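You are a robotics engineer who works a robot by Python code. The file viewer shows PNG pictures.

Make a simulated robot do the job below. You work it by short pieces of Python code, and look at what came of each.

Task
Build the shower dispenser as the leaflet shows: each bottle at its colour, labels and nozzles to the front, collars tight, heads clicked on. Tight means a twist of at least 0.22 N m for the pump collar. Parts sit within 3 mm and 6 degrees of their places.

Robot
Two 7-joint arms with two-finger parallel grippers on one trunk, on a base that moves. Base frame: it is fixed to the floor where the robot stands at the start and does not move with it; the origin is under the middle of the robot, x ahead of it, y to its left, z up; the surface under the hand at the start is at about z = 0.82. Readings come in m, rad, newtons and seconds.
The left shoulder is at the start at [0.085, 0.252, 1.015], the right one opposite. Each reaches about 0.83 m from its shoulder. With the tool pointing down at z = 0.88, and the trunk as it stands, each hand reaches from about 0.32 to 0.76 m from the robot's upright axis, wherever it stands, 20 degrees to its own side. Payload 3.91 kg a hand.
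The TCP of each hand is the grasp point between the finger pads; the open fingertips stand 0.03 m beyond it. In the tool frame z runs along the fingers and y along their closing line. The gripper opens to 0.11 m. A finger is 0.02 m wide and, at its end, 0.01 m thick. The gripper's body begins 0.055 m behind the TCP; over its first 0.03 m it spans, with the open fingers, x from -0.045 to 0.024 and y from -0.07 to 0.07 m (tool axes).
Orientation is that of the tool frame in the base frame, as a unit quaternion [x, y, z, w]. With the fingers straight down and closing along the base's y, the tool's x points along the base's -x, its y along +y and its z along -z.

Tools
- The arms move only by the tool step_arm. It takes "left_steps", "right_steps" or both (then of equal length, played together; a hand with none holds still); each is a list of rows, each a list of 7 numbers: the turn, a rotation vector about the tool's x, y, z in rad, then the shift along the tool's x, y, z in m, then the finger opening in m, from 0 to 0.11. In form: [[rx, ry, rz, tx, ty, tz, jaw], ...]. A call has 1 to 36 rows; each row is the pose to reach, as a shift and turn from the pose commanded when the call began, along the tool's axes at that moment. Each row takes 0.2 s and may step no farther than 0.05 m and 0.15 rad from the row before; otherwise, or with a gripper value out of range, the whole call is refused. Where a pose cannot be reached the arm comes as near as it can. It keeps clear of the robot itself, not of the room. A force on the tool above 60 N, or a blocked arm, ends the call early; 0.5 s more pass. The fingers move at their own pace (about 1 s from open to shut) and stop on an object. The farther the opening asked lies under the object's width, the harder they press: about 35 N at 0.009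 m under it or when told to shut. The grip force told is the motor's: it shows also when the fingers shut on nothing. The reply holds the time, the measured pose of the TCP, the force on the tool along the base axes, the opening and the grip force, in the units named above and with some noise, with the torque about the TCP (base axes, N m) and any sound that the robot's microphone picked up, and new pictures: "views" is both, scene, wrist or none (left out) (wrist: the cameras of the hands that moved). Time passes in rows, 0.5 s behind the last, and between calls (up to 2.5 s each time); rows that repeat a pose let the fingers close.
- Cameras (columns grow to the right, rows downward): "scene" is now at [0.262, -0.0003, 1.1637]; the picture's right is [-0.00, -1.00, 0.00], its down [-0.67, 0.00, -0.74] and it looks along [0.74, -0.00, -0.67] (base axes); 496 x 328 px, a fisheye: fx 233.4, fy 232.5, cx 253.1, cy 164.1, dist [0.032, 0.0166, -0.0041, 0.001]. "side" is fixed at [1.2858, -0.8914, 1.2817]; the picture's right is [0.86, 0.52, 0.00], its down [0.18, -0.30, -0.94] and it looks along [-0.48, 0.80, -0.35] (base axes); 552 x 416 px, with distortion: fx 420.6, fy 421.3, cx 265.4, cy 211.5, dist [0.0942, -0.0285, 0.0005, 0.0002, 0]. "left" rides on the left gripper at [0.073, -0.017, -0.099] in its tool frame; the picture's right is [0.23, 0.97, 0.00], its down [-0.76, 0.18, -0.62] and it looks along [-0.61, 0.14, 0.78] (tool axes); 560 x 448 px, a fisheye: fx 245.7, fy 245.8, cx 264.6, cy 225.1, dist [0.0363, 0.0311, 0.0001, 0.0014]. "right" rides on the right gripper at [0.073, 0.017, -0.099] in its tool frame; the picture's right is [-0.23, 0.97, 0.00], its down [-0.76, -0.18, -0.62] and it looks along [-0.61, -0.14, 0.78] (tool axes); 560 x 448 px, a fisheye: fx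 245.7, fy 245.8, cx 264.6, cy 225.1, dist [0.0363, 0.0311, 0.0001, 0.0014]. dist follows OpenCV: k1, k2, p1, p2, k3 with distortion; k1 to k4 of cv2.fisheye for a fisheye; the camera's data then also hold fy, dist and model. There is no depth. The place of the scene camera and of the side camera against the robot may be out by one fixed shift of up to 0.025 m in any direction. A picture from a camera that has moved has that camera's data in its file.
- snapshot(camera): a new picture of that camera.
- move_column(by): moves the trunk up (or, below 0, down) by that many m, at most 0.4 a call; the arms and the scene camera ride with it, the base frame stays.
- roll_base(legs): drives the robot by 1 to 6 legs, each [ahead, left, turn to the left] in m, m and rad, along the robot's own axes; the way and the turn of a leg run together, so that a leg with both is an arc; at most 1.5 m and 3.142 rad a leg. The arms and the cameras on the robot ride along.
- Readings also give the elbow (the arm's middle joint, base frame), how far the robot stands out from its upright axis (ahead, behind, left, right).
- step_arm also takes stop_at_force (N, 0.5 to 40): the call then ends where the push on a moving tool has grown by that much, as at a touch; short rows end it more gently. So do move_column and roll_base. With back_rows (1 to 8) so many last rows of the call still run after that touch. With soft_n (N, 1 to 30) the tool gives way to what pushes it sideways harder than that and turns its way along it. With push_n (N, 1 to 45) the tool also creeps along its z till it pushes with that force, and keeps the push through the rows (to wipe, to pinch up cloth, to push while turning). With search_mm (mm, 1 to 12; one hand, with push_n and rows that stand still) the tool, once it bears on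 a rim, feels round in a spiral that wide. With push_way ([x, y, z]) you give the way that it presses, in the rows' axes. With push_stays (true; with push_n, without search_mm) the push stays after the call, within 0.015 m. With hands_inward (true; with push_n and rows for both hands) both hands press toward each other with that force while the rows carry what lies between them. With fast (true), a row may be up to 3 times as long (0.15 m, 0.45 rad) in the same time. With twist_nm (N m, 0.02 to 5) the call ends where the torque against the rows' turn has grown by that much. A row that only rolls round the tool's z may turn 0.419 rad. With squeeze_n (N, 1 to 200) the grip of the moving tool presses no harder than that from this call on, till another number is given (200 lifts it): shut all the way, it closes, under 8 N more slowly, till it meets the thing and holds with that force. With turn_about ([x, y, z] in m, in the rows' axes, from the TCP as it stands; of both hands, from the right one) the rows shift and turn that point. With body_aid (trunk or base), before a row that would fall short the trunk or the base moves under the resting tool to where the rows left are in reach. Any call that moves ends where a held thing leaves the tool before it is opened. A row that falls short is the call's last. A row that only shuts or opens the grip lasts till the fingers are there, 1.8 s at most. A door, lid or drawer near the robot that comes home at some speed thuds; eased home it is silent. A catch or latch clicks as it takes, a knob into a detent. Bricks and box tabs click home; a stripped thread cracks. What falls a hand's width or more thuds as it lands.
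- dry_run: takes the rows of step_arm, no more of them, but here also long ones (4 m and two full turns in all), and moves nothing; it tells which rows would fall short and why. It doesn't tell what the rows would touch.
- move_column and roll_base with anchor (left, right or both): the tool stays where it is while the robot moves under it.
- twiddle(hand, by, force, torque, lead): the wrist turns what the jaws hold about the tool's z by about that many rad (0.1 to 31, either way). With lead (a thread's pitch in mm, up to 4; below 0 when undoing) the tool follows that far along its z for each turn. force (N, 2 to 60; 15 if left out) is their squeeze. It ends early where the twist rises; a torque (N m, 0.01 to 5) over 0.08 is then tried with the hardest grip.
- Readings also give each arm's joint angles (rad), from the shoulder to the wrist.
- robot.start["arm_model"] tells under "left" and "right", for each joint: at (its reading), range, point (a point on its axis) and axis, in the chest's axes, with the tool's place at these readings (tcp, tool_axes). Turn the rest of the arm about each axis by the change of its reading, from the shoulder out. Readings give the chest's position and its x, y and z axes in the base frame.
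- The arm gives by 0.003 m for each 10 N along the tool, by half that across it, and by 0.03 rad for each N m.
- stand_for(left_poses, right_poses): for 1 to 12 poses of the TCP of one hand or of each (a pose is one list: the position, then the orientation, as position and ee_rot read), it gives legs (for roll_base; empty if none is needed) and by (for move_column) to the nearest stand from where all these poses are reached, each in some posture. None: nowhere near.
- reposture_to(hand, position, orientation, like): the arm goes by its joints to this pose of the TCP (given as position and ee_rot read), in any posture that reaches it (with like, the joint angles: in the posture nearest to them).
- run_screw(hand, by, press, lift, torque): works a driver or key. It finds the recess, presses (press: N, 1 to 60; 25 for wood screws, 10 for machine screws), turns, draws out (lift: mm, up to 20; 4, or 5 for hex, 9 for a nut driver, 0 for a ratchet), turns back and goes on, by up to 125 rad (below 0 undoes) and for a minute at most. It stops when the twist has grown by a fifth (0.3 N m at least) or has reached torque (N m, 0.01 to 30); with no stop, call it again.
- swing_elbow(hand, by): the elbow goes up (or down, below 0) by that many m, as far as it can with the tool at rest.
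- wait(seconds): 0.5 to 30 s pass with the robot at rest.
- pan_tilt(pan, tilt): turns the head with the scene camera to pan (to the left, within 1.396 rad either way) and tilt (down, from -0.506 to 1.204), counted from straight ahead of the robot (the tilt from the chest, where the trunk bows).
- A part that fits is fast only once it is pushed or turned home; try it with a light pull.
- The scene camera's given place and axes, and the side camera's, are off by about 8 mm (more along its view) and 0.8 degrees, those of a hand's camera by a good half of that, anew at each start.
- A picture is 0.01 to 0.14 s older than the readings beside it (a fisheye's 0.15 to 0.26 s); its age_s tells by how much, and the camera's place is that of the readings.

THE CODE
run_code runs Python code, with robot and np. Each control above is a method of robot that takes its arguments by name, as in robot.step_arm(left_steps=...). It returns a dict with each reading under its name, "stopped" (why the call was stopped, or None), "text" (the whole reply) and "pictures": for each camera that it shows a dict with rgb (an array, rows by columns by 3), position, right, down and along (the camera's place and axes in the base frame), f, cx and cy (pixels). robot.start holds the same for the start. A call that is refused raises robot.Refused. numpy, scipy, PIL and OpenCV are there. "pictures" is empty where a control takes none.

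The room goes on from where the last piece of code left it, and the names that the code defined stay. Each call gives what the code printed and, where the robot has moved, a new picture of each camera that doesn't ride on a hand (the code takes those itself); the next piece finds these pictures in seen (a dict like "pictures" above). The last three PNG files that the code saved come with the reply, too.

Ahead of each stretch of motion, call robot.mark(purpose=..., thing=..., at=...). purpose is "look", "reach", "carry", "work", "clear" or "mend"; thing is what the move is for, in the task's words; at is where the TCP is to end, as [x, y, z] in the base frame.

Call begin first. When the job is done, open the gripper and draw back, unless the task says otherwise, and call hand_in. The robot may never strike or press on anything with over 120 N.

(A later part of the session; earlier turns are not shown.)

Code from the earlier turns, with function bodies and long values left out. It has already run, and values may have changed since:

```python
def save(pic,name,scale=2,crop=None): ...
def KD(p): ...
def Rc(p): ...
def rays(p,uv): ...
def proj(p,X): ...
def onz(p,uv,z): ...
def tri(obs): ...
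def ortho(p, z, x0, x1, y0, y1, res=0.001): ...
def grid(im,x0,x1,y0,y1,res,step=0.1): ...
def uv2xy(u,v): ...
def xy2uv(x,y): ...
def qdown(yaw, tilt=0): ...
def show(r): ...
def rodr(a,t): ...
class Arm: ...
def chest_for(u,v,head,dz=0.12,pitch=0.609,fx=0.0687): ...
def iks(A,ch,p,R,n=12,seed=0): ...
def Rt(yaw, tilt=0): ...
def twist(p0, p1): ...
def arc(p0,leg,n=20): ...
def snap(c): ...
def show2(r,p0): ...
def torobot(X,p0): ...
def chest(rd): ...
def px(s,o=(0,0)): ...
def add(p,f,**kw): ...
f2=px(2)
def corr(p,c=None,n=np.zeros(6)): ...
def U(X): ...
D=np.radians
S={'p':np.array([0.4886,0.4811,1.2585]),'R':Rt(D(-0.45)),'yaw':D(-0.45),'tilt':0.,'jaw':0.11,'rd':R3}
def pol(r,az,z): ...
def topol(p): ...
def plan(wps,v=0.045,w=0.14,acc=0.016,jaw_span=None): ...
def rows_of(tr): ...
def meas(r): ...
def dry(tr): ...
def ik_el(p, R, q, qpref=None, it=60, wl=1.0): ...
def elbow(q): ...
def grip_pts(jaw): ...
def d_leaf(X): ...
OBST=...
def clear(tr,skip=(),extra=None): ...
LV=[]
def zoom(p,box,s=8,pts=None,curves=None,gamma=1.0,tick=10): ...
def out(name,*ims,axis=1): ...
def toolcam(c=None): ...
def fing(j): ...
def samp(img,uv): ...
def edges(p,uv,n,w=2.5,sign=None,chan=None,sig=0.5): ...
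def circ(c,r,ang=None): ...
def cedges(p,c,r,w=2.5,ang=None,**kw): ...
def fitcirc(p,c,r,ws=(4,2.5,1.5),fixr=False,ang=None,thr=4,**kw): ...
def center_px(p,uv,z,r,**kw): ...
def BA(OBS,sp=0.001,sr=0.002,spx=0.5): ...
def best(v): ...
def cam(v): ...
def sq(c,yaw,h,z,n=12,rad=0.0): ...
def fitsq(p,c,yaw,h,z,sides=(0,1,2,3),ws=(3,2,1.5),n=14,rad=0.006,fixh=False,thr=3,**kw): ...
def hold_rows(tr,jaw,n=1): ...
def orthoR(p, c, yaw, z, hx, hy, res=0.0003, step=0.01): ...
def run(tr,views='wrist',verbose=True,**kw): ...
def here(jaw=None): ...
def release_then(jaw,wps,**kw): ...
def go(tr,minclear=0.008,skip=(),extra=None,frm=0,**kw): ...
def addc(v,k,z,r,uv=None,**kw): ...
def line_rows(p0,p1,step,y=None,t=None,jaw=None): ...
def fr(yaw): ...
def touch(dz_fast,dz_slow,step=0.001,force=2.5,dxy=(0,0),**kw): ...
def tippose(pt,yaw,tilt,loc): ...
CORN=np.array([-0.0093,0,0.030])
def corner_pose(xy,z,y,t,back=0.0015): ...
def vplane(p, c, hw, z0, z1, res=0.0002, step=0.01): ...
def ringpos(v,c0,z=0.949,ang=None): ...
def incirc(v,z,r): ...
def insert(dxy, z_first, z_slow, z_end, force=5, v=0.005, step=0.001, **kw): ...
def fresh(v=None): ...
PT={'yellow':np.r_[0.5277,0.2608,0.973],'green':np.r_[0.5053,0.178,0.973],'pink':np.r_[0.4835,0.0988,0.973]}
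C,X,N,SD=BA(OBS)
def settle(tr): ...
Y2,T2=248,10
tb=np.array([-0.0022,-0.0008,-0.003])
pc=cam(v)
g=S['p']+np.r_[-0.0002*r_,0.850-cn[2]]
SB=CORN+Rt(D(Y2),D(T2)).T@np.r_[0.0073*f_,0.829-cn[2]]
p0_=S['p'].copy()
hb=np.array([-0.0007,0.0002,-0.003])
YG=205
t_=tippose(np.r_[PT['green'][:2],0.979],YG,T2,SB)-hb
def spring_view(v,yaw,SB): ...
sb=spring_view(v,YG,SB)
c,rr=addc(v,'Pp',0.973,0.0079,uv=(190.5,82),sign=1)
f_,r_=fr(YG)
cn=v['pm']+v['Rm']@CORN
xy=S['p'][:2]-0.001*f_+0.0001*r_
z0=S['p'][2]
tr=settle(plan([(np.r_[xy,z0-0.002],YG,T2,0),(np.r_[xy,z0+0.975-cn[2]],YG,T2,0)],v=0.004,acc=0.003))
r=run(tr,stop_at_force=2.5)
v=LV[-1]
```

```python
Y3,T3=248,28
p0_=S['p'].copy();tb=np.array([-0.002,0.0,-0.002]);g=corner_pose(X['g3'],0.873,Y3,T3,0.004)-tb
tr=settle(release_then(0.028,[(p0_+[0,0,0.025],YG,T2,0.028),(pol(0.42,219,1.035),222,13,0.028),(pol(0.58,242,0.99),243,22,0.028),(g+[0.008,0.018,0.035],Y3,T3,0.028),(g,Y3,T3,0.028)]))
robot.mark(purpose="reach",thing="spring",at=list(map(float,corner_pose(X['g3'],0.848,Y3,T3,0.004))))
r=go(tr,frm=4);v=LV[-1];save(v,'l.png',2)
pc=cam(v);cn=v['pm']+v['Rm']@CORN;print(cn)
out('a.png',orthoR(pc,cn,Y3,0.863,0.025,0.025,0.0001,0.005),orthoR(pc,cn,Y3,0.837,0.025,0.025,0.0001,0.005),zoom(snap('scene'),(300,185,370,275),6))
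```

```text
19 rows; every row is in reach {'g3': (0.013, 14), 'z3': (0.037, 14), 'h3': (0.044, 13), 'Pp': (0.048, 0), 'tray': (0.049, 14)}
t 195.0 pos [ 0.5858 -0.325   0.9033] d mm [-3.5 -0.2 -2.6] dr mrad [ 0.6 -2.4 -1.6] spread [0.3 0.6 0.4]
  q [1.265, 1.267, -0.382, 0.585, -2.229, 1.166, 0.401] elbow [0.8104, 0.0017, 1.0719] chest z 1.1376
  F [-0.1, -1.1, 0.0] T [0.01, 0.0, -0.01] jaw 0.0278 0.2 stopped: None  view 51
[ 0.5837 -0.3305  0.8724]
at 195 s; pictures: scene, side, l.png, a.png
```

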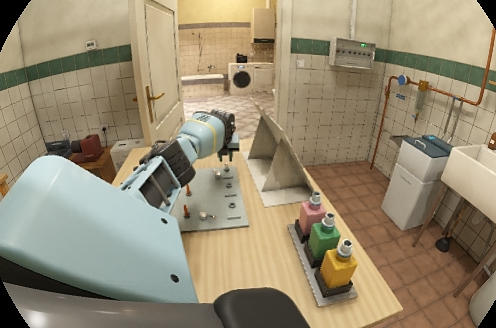

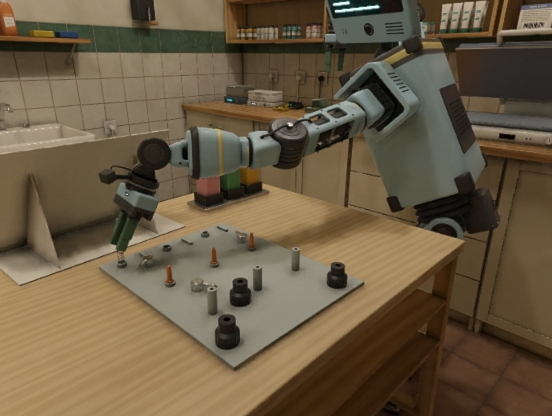

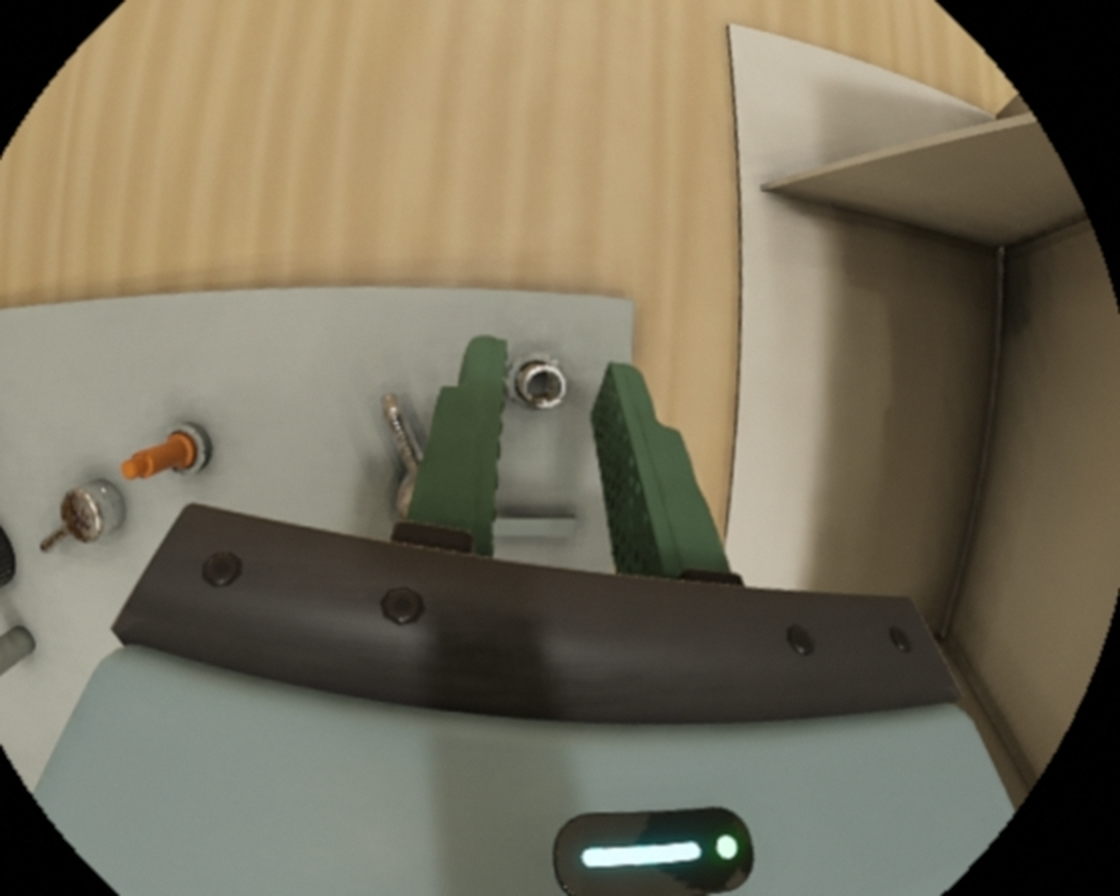

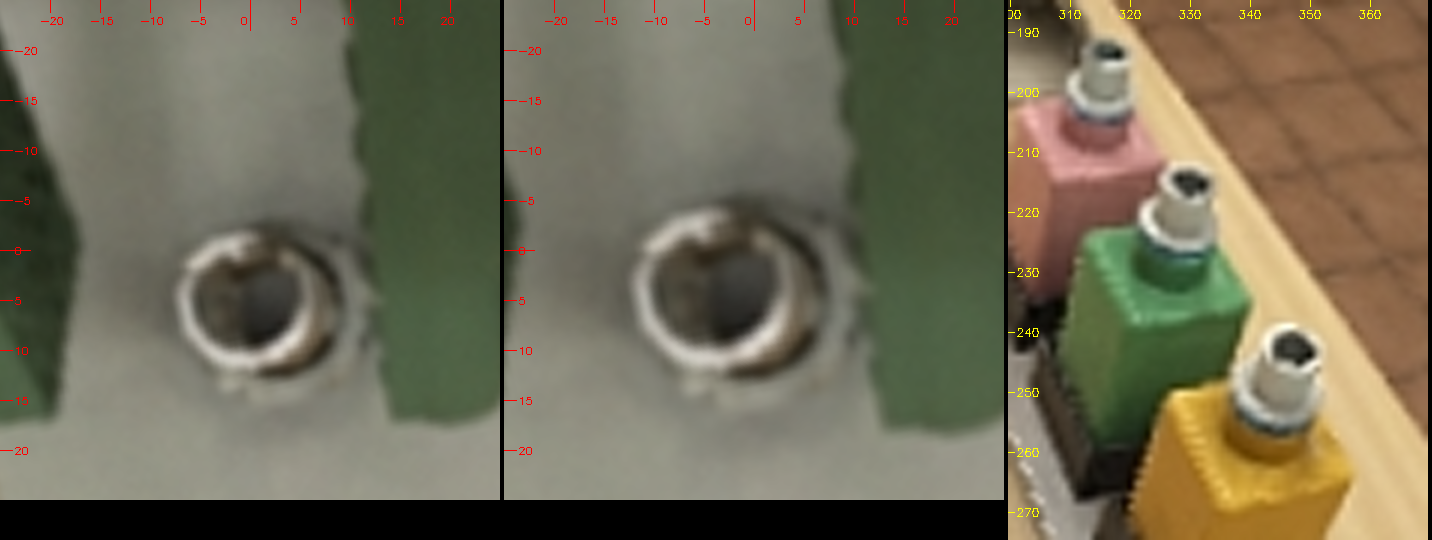

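```python
f_,r_=fr(Y3);g=S['p']+np.r_[0.0005*f_-0.0003*r_,0.8465-cn[2]]
tr=plan([(g,Y3,T3,0.028)],v=0.012,acc=0.01);tr=hold_rows(hold_rows(tr,0.028),0.0,2)
r=go(tr,skip=['g3'],squeeze_n=10);v=LV[-1];save(v,'b.png',4,(225,130,335,230))
assert 0.010<r['left_gripper_width']<0.015
del OBST['g3']
cn=v['pm']+v['Rm']@CORN;SB=CORN+Rt(D(Y3),D(T3)).T@np.r_[0.0044*f_,0.829-cn[2]]
p0_=S['p'].copy();hb=np.array([-0.001,0.0003,-0.003]);YG=207;t_=tippose(np.r_[PT['pink'][:2],0.979],YG,T3,SB)-hb
tr=settle(plan([(p0_+[0,0,0.03],Y3,T3,0),(pol(0.60,245,0.985),244,T3,0),(pol(0.46,224,1.042),220,T3,0),(t_+[0,0,0.012],YG,T3,0),(t_,YG,T3,0)]))
robot.mark(purpose="carry",thing="spring",at=[*map(float,t_[:2]),1.006])
r=go(tr,frm=2,extra=SB[None],minclear=0.005);v=LV[-1];save(v,'l.png',2)
sb=spring_view(v,YG,SB);print(sb,(PT['pink']-sb)[:2]@np.array(fr(YG)).T)
out('b.png',zoom(LV[-2],(250,170,300,225),8),zoom(v,(250,170,300,225),8),zoom(snap('scene'),(300,165,335,215),11),zoom(snap('side'),(190,135,225,175),13))
```

```text
7 rows; every row is in reach {'z3': (0.02, 4), 'tray': (0.023, 6), 'h3': (0.032, 4), 'leaf': (0.054, 2), 'k3': (0.071, 3)}
t 197.5 pos [ 0.5858 -0.3258  0.8769] d mm [-3.1 -0.5 -3. ] dr mrad [-0.7 -2.4 -0.9] spread [0.5 0.1 0.5]
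  q [1.264, 1.23, -0.391, 0.518, -2.229, 1.105, 0.38] elbow [0.8009, 0.006, 1.0616] chest z 1.1376
  F [0.5, 0.4, -0.3] T [0.04, 0.0, -0.01] jaw 0.0126 9.1 stopped: None {'left_mean force': [0.03, 0.04, 0.01]} view 52
18 rows; every row is in reach {'Pp': (0.007, 14), 'pink': (0.05, 14), 'h3': (0.054, 0), 'z3': (0.059, 0), 'Pg': (0.061, 15)}
t 201.4 pos [0.4923 0.1035 1.0266] d mm [-1.5  0.3 -3.3] dr mrad [ 3.8  2.9 -4.3] spread [0.3 0.5 0.7]
  q [0.255, 2.07, 0.119, 2.047, -1.655, 1.007, 1.183] elbow [0.844, 0.0276, 1.2826] chest z 1.1392
  F [-0.4, 0.3, 0.1] T [0.0, 0.03, -0.02] jaw 0.0126 8.6 stopped: None  view 53
[0.483  0.0991 0.9787] [-0.0005  0.0005]
at 201 s; pictures: scene, side, l.png, a.png, b.png
```

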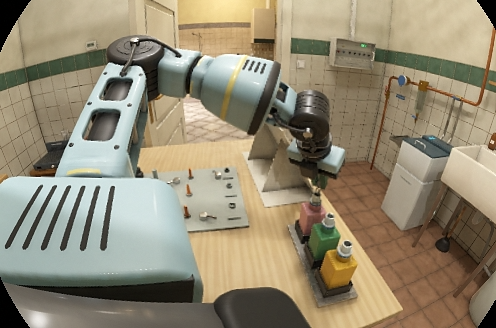

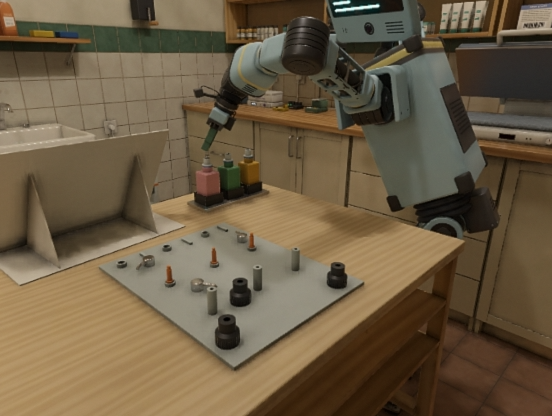

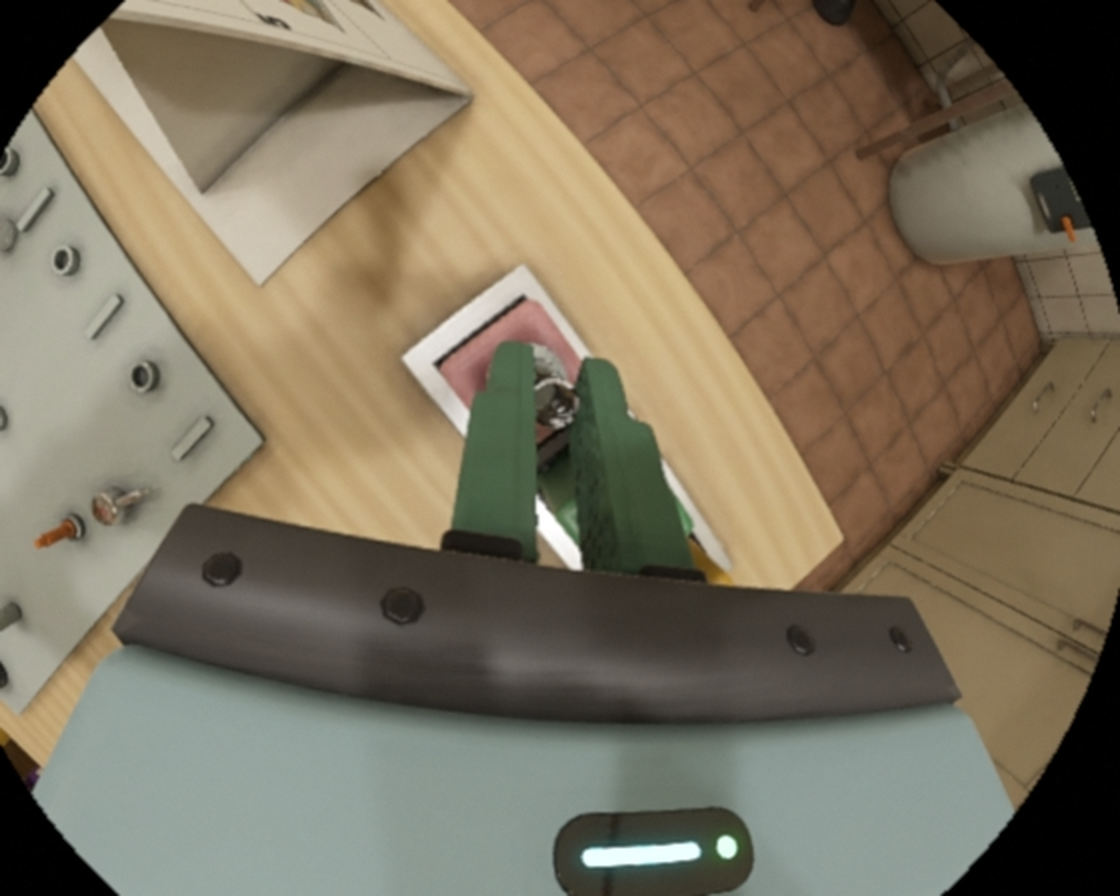

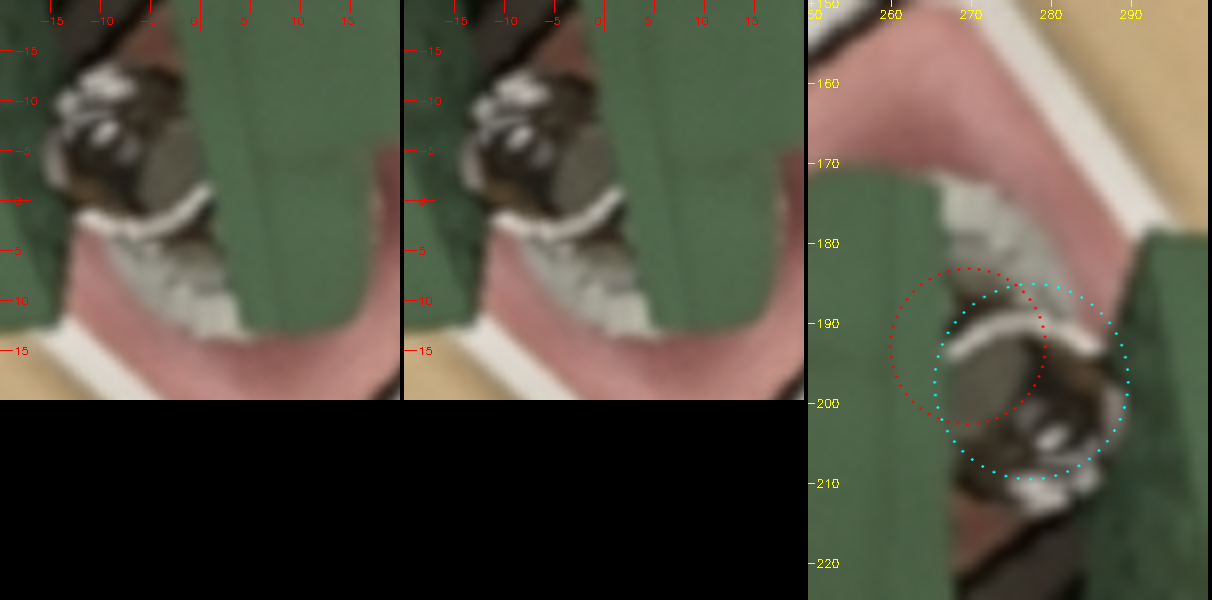

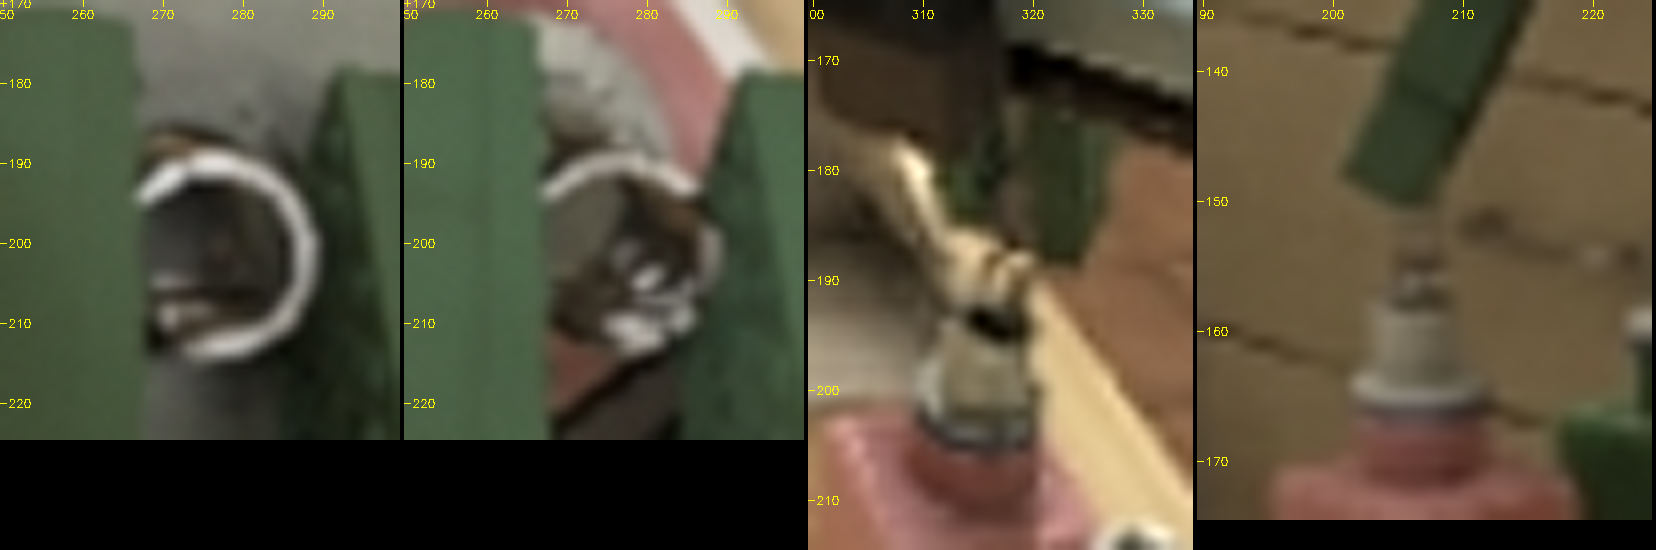

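```python
pc=cam(v);f_,r_=fr(YG)
c,rr,md,e=fitcirc(pc,np.r_[PT['pink'][:2],0.9525],0.0155,fixr=True,sign=1,chan=[1,-1,0],ang=D(YG)+np.linspace(-1.15,0.0,24),thr=6,ws=(3,2,1.5))
print(c,md,len(e),(c[:2]-sb[:2])@np.array(fr(YG)).T)
st=onz(pc,[(276.8,201.2)],sb[2]+0.034)[0];print('spring top',(st-sb)[:2]@np.array(fr(YG)).T)
out('a.png',zoom(v,(245,160,305,225),12,curves=[e,proj(pc,circ(c,0.0155)),proj(pc,circ(np.r_[c[:2],0.973],0.0104)),proj(pc,circ(np.r_[c[:2],0.973],0.0079)),proj(pc,circ(np.r_[st[:2],sb[2]],0.0065))]))
```

```text
[0.4842 0.0982 0.9525] 0.06608176409752425 24 [-0.0007  0.0014]
spring top [-0.0021 -0.    ]
at 201 s; pictures: a.png
```

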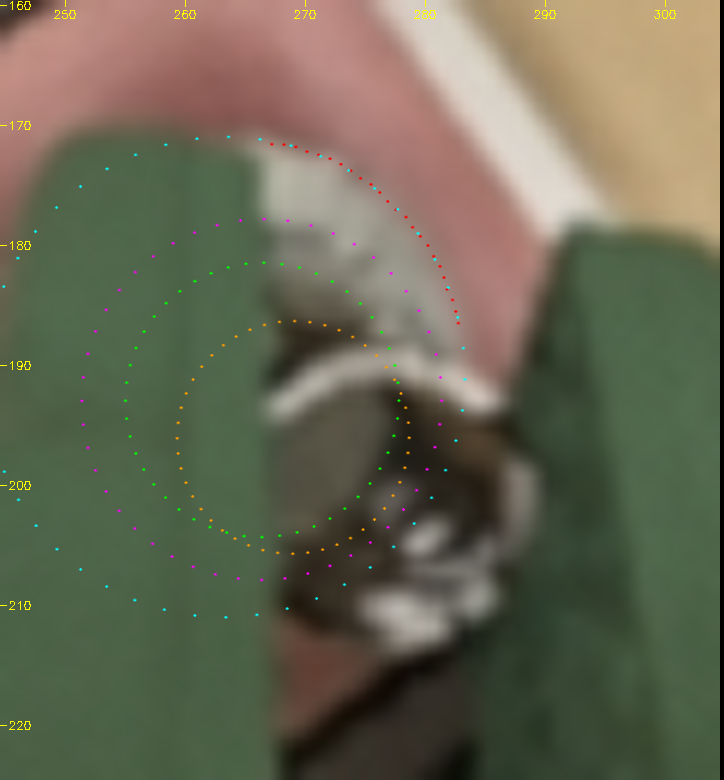

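```python
cn=v['pm']+v['Rm']@CORN;xy=S['p'][:2]+0.0015*f_+0.0009*r_;z0=S['p'][2]
tr=settle(plan([(np.r_[xy,z0-0.002],YG,T3,0),(np.r_[xy,z0+0.975-cn[2]],YG,T3,0)],v=0.004,acc=0.003))
r=run(tr,stop_at_force=2.5);v=LV[-1]
out('a.png',zoom(v,(245,160,305,225),8),zoom(snap('scene'),(300,175,335,215),11),zoom(snap('side'),(190,135,225,175),13))
out('b.png',*[vplane(cam(LV[i]),X[k],0.02,0.815,0.885,0.0001) for i,k in((43,'k1'),(43,'k2'),(47,'k3'),(18,'k2'))])
```

```text
t 203.3 pos [0.4913 0.1015 1.0058] d mm [-1.6 -0.3 -3.3] dr mrad [ 4.4 -0.  -4.2] spread [0.4 0.3 0.9]
  q [0.209, 2.056, 0.108, 2.053, -1.709, 0.974, 1.216] elbow [0.8362, 0.0222, 1.2724] chest z 1.1392
  F [-0.8, 1.1, 0.1] T [-0.02, -0.02, -0.02] jaw 0.0126 8.2 stopped: None  view 54
at 203 s; pictures: scene, side, a.png, b.png
```

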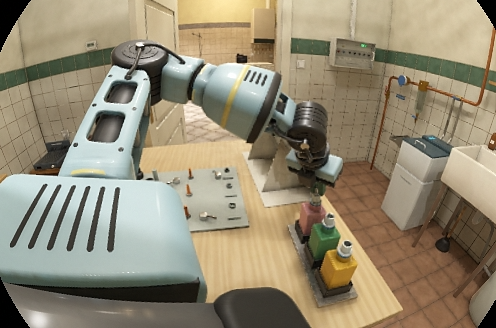

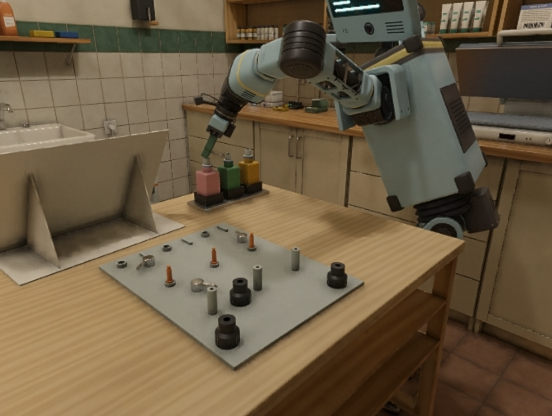

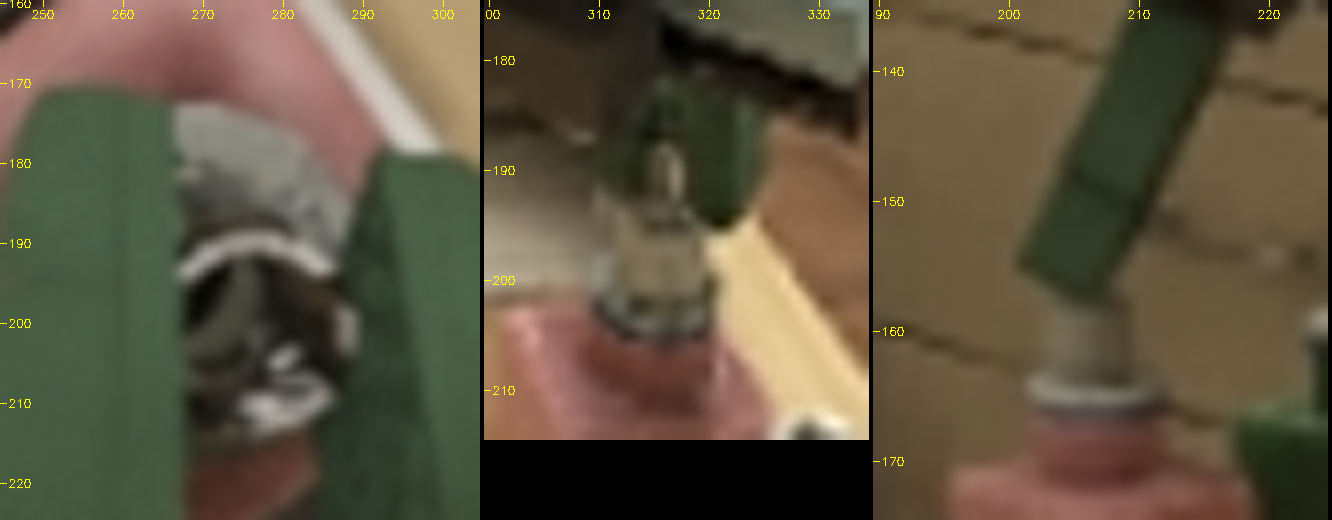

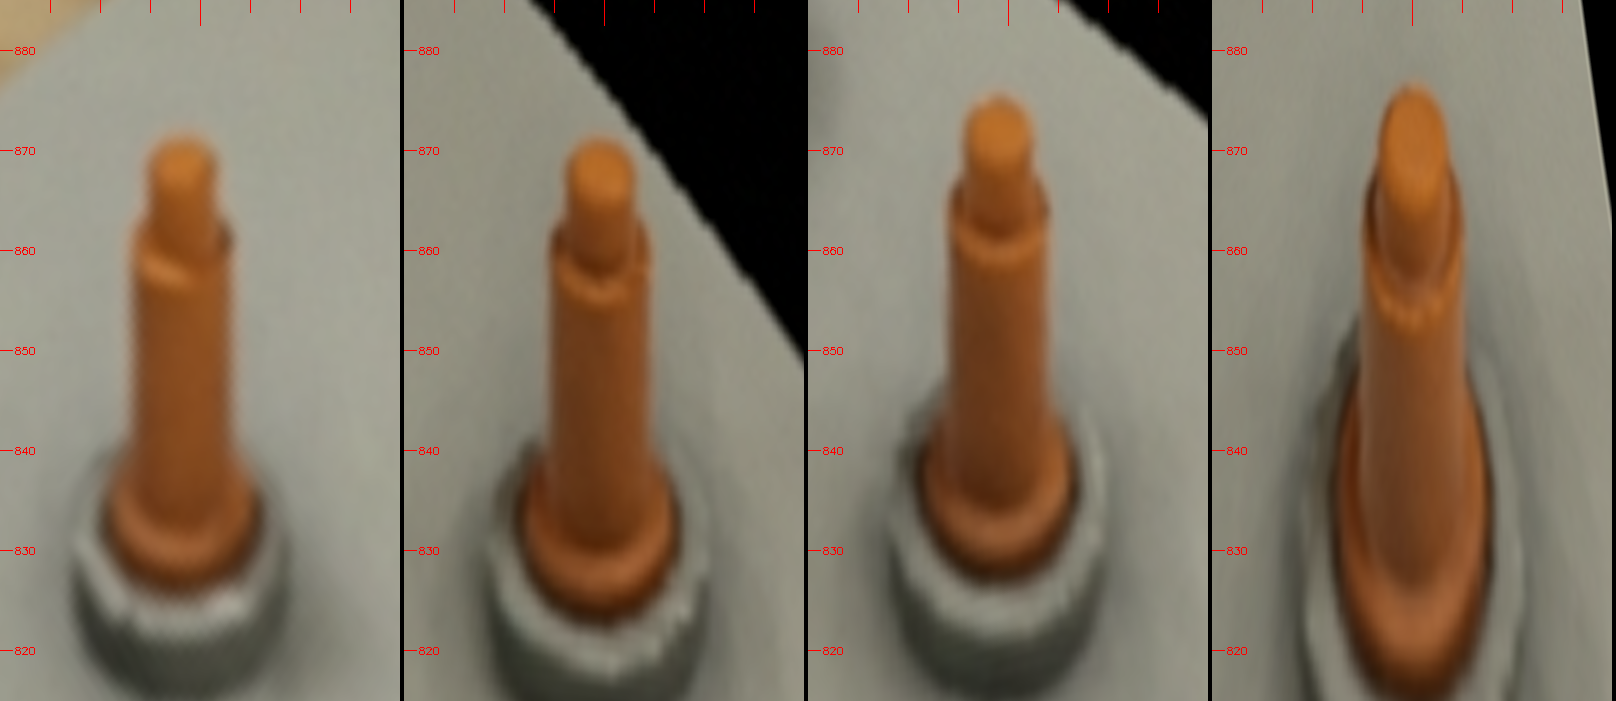

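```python
p0_=S['p'].copy();tb=np.array([-0.002,-0.0008,-0.003]);YK=250;g=np.r_[X['k1'][:2],0.909]-tb
tr=settle(release_then(0.028,[(p0_+[0,0,0.022],YG,T3,0.028),(pol(0.44,226,1.02),226,16,0.028),(g+[-0.02,0.008,0.045],247,1,0.026),(g,YK,0,0.025)]))
robot.mark(purpose="reach",thing="piston",at=[*map(float,X['k1'][:2]),0.879])
r=go(tr,frm=3);v=LV[-1];save(v,'l.png',2)
ORANGE=[-1,0,1]
def pist_view(v,yaw,ref):
    pc=cam(v);out('a.png',orthoR(pc,ref,yaw,0.8692,0.02,0.02,0.0001,0.005),orthoR(pc,ref,yaw,0.8355,0.02,0.02,0.0001,0.005),zoom(snap('scene'),(300,185,370,275),5))
pist_view(v,YK,v['pm'])
```

```text
16 rows; every row is in reach {'k1': (0.016, 12), 'Pp': (0.025, 0), 'h1': (0.046, 11), 'tray': (0.056, 11), 'pink': (0.065, 0)}
t 206.9 pos [ 0.785  -0.115   0.9082] d mm [-1.8 -0.1 -3.8] dr mrad [-3.1  5.  -5.2] spread [0.2 0.3 0.8]
  q [1.129, 2.189, -1.337, 1.791, -1.136, 0.946, 0.752] elbow [1.0034, 0.0269, 1.2659] chest z 1.1376
  F [-0.3, -0.4, 0.3] T [0.03, -0.03, -0.03] jaw 0.0256 0.0 stopped: None  view 55
at 207 s; pictures: scene, side, l.png, a.png
```

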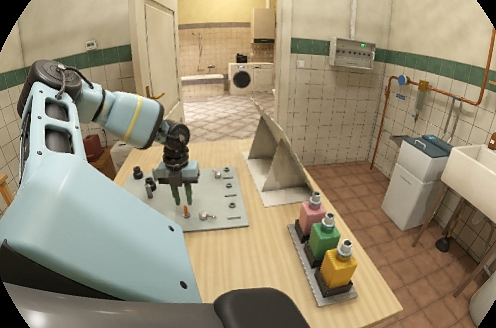

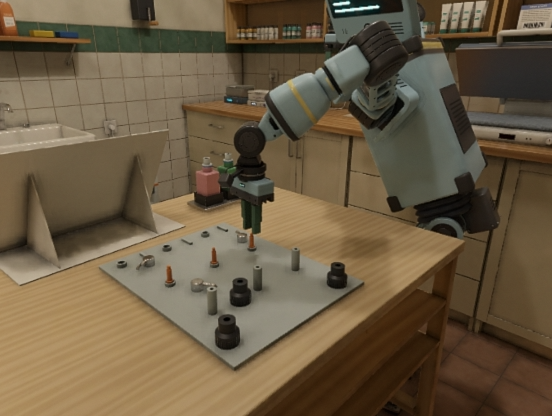

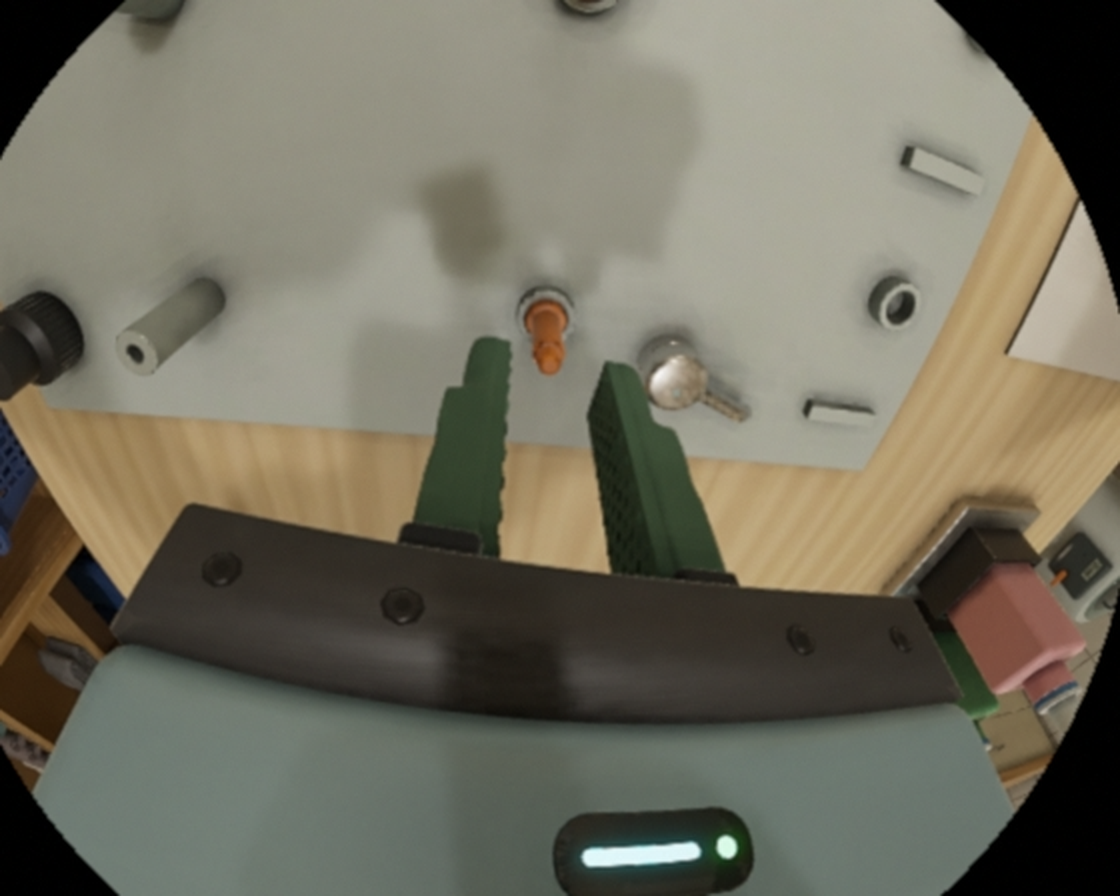

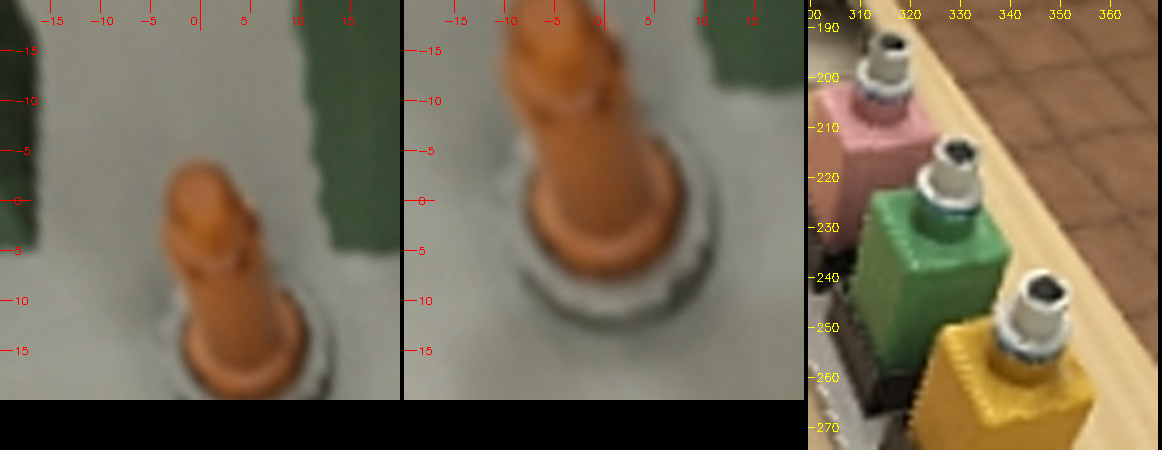

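```python
add(v,f2,h1=(674,382),z1=(745,414))
f_,r_=fr(YK);g=S['p']+np.r_[-0.0006*f_,0.877-v['pm'][2]]
tr=plan([(g,YK,0,0.025)],v=0.014,acc=0.01);tr=hold_rows(hold_rows(tr,0.025),0.0,2)
r=go(tr,skip=['k1'],squeeze_n=20);v=LV[-1];zpick=v['pm'][2]
assert 0.007<r['left_gripper_width']<0.012
del OBST['k1'];KB=np.array([0,0,zpick-0.829])
p0_=S['p'].copy();hb=np.array([-0.001,0.0,-0.0035]);t_=np.r_[PT['yellow'][:2],0.978+KB[2]]-hb
tr=settle(plan([(p0_+[0,0,0.03],YK,0,0),(pol(0.39,240,0.975),238,0,0),(pol(0.345,208,1.04),212,0,0),(t_+[0,0,0.012],200,0,0),(t_,200,0,0)]))
robot.mark(purpose="carry",thing="piston",at=[*map(float,PT['yellow'][:2]),1.006])
r=go(tr,frm=2,extra=KB[None],minclear=0.004);v=LV[-1];save(v,'l.png',2)
def pist_hover(v,yaw,KB):
    pc=cam(v);sb=v['pm']+v['Rm']@KB
    out('a.png',orthoR(pc,sb,yaw,0.973,0.02,0.02,0.0001,0.005),orthoR(pc,sb,yaw,sb[2],0.02,0.02,0.0001,0.005),zoom(v,(250,145,300,220),8,curves=[proj(pc,circ(sb,0.0074)),proj(pc,circ(sb+[0,0,0.0405],0.00325))]));return sb
sb=pist_hover(v,200,KB)
out('b.png',zoom(LV[-2],(250,150,300,220),8),zoom(v,(250,150,300,220),8))
```

```text
8 rows; every row is in reach {'h1': (0.023, 5), 'tray': (0.025, 7), 'z1': (0.067, 5), 'post1': (0.081, 4), 'k2': (0.088, 7)}
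t 209.5 pos [ 0.7848 -0.1157  0.8779] d mm [-2.2 -1.4 -2.9] dr mrad [-4.5  5.2 -5.6] spread [0.2 1.3 0.5]
  q [1.112, 2.135, -1.386, 1.775, -1.161, 0.873, 0.764] elbow [0.992, 0.0157, 1.2545] chest z 1.1376
  F [0.1, 0.6, 1.0] T [0.02, -0.01, -0.02] jaw 0.0091 22.5 stopped: None {'left_mean force': [-0.16, 0.03, 0.19]} view 56
17 rows; every row is in reach {'Py': (0.007, 14), 'yellow': (0.049, 13), 'h1': (0.055, 0), 'Pg': (0.056, 10), 'tray': (0.065, 0)}
t 213.0 pos [0.5282 0.2617 1.0271] d mm [-0.5  0.9 -3.3] dr mrad [-3.2 -1.2  1.5] spread [0.5 1.  0.2]
  q [-0.052, 2.367, 0.478, 2.005, -1.007, 1.147, 1.07] elbow [0.7631, 0.0928, 1.3303] chest z 1.139
  F [-0.7, 0.3, -0.6] T [-0.02, -0.02, 0.04] jaw 0.0091 22.6 stopped: None  view 57
at 213 s; pictures: scene, side, l.png, a.png, b.png
```

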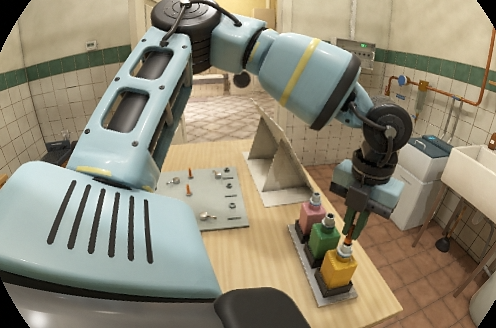

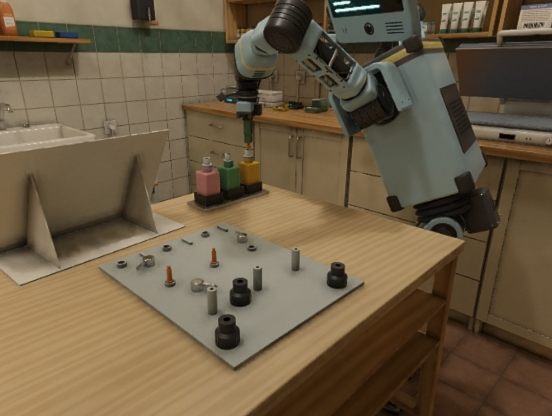

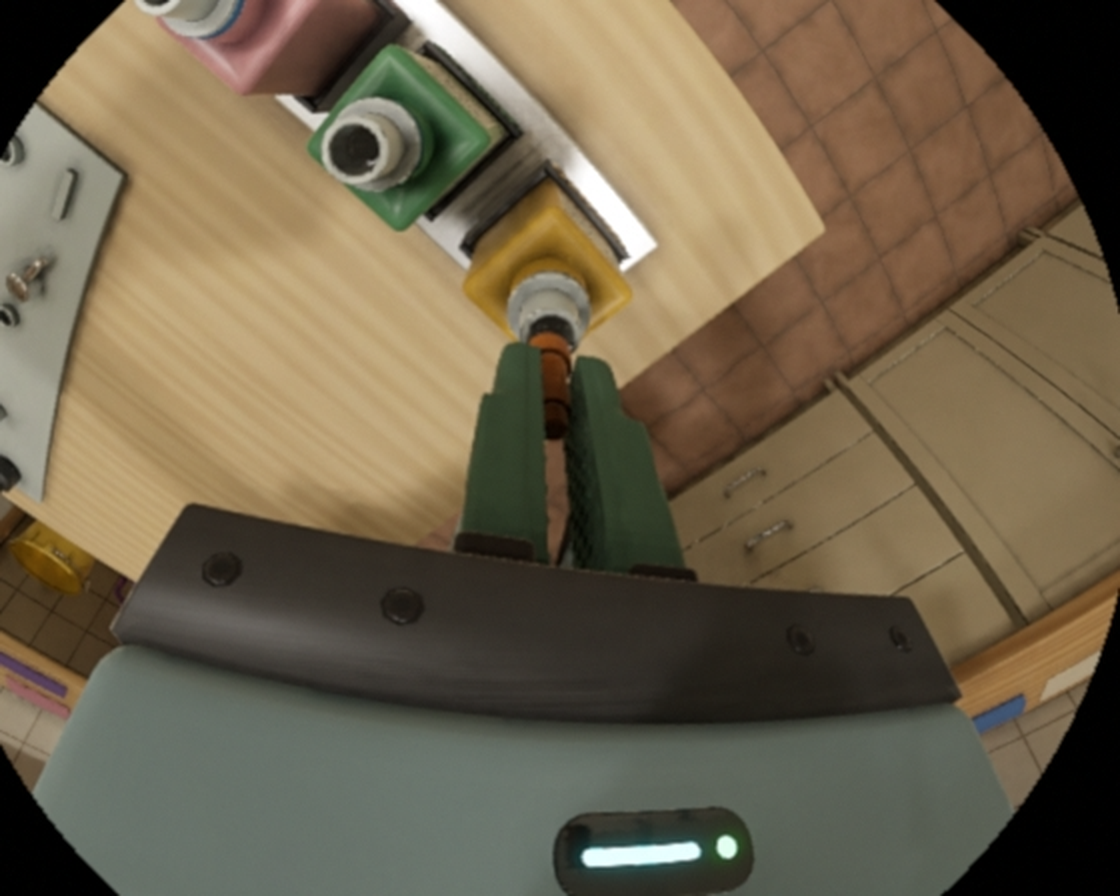

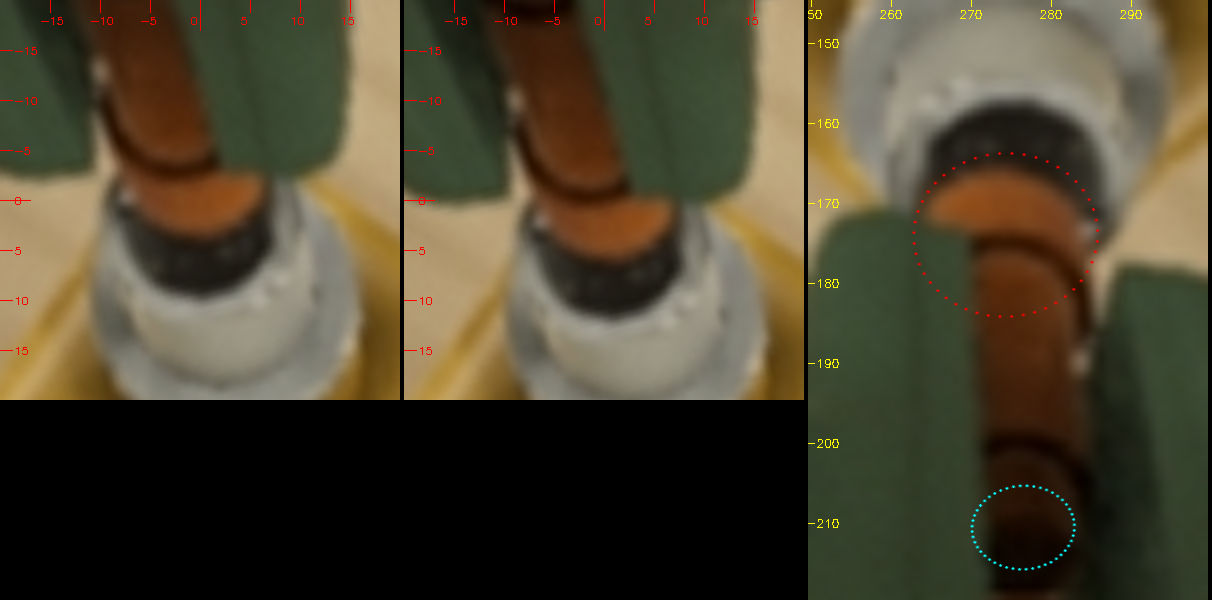

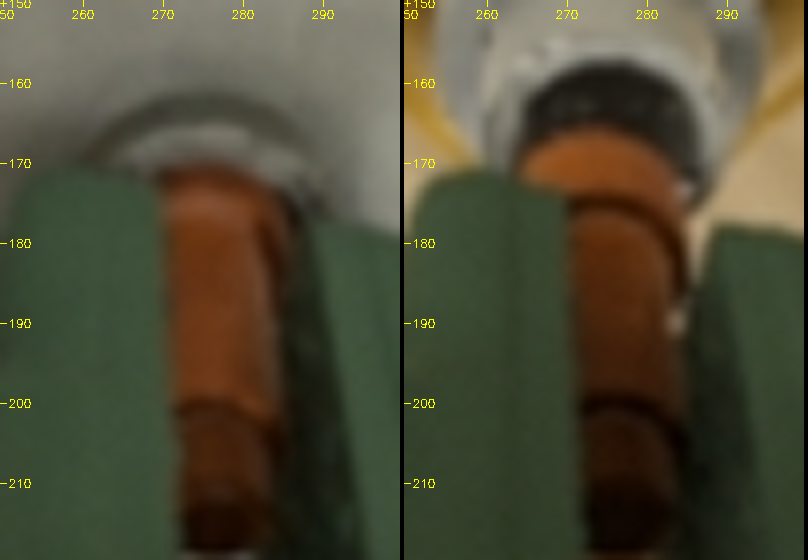

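```python
def arcfit(v,c0,r,yaw,a0,a1,fixr=True,**kw):
    return fitcirc(cam(v),c0,r,fixr=fixr,ang=D(yaw)+np.linspace(D(a0),D(a1),30),ws=(3,2,1.5),**kw)
pc=cam(v);F_=np.array(fr(200)).T
cb,rb,mb,eb=arcfit(v,np.r_[PT['yellow'][:2],0.973],0.0079,200,-75,75,fixr=False,sign=1);print('bore',(cb-sb)[:2]@F_,rb,mb)
ck,rk,mk,ek=arcfit(v,sb+np.r_[-0.0013*fr(200)[0],0],0.0072,200,-55,55,fixr=False,sign=1,chan=ORANGE);print('foot',(ck-sb)[:2]@F_,rk,mk)
ck2,rk2,mk2,ek2=arcfit(v,sb+np.r_[-0.0013*fr(200)[0],0],0.0072,200,-55,55,sign=1,chan=ORANGE);print('foot fixed r',(ck2-sb)[:2]@F_,mk2)
top=onz(pc,[(277,213.3)],sb[2]+0.0405)[0];print('top',(top-sb)[:2]@F_)
for z in (0.006,0.008,0.010): print(z,proj(pc,[ck2+np.r_[0.0072*fr(200)[0],z]]))
out('a.png',zoom(v,(255,150,295,225),12,curves=[eb,ek,proj(pc,circ(ck2+[0,0,0.008],0.0072)),proj(pc,circ(ck2+[0,0,0.0325],0.005)),proj(pc,circ(ck2+[0,0,0.0405],0.00325))],gamma=0.6),zoom(snap('scene'),(330,215,365,255),16),zoom(snap('side'),(235,130,260,165),20))
```

```text
bore [ 0.0022 -0.0001] 0.007640251243961266 0.06458807378512979
foot [-0.0016  0.0003] 0.007209865482939308 0.03477740076531913
foot fixed r [-0.0015  0.0003] 0.0336505481385588
top [-0.0016 -0.0007]
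0.006 [[276.2526 170.4401]]
0.008 [[276.369  171.8938]]
0.01 [[276.488  173.3823]]
at 213 s; pictures: a.png
```

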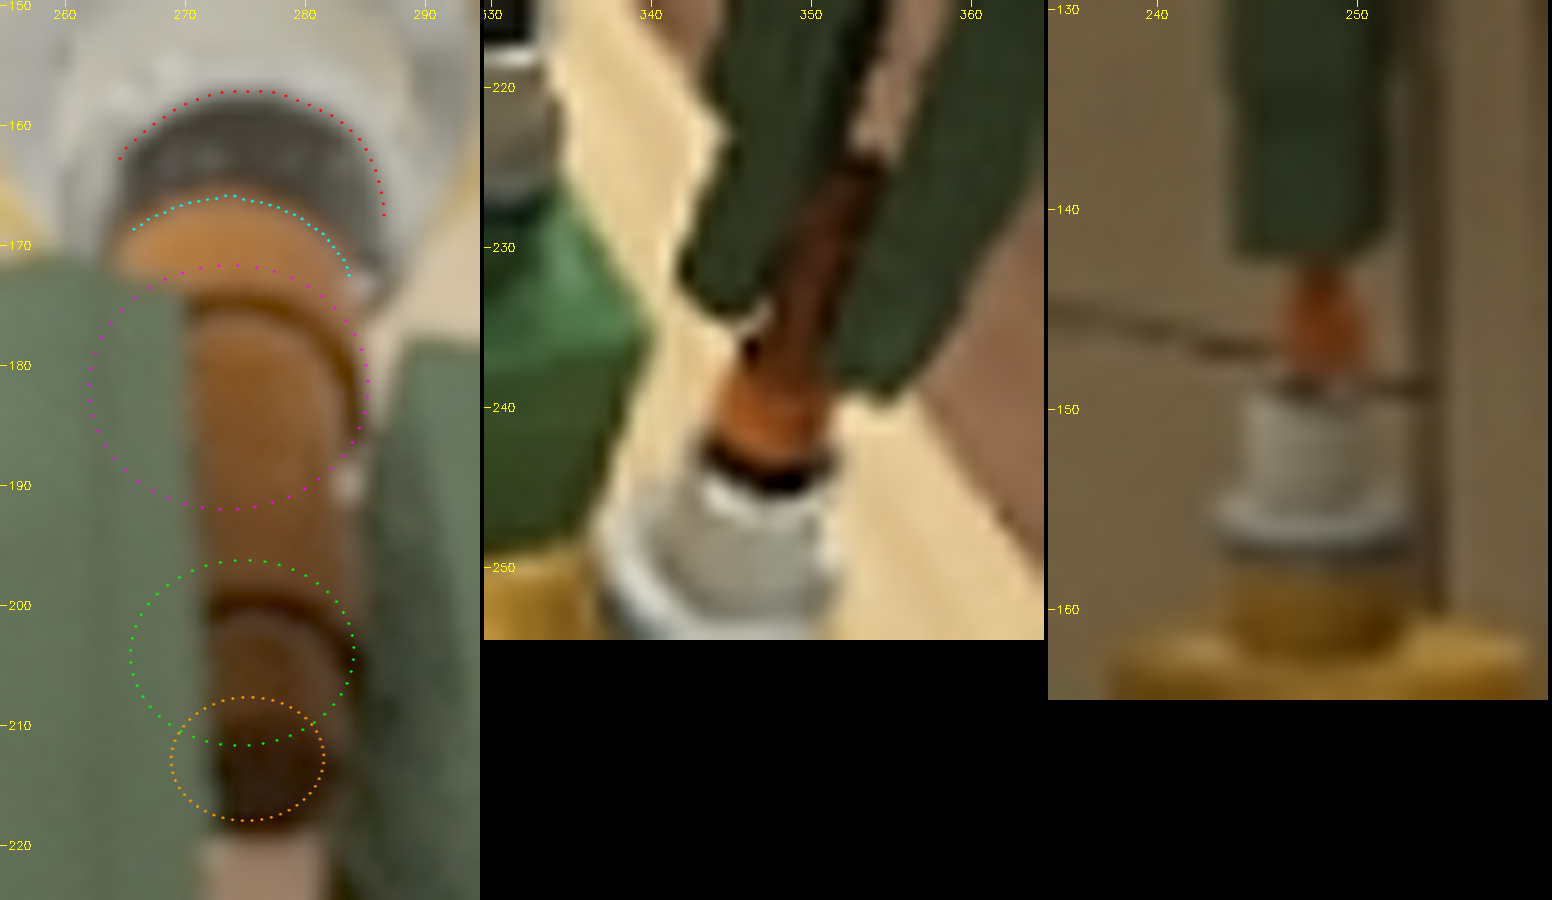

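```python
f_,r_=fr(200);xy=S['p'][:2]+0.0028*f_-0.0002*r_;z0=S['p'][2]
g=np.r_[xy,z0-0.001]
tr=plan([(g,200,0,0)],v=0.004,acc=0.003)+line_rows(g,g-[0,0,0.008],0.0013)+line_rows(g-[0,0,0.008],g-[0,0,0.020],0.002)
r=run(tr,stop_at_force=2.0);v=LV[-1];sb=pist_hover(v,200,KB);print(sb)
out('b.png',zoom(snap('scene'),(330,215,365,255),16),zoom(snap('side'),(235,130,260,165),20))
```

```text
t 216.8 pos [0.5248 0.2601 1.0095] d mm [-1.2  0.1  0.1] dr mrad [-3.6  0.6  2.3] spread [0.3 1.3 0.5]
  q [-0.094, 2.361, 0.48, 2.007, -1.044, 1.115, 1.086] elbow [0.7513, 0.0917, 1.3229] chest z 1.1385
  F [-0.3, 0.1, 1.3] T [0.04, -0.01, -0.01] jaw 0.0091 22.4 stopped: stopped in row 16 (left hand): the force on the tool changed by as much as was asked; the commanded pose now lies on the row's line, as far along as the tool got  view 58
[0.5248 0.2599 0.9606]
at 217 s; pictures: scene, side, a.png, b.png
```

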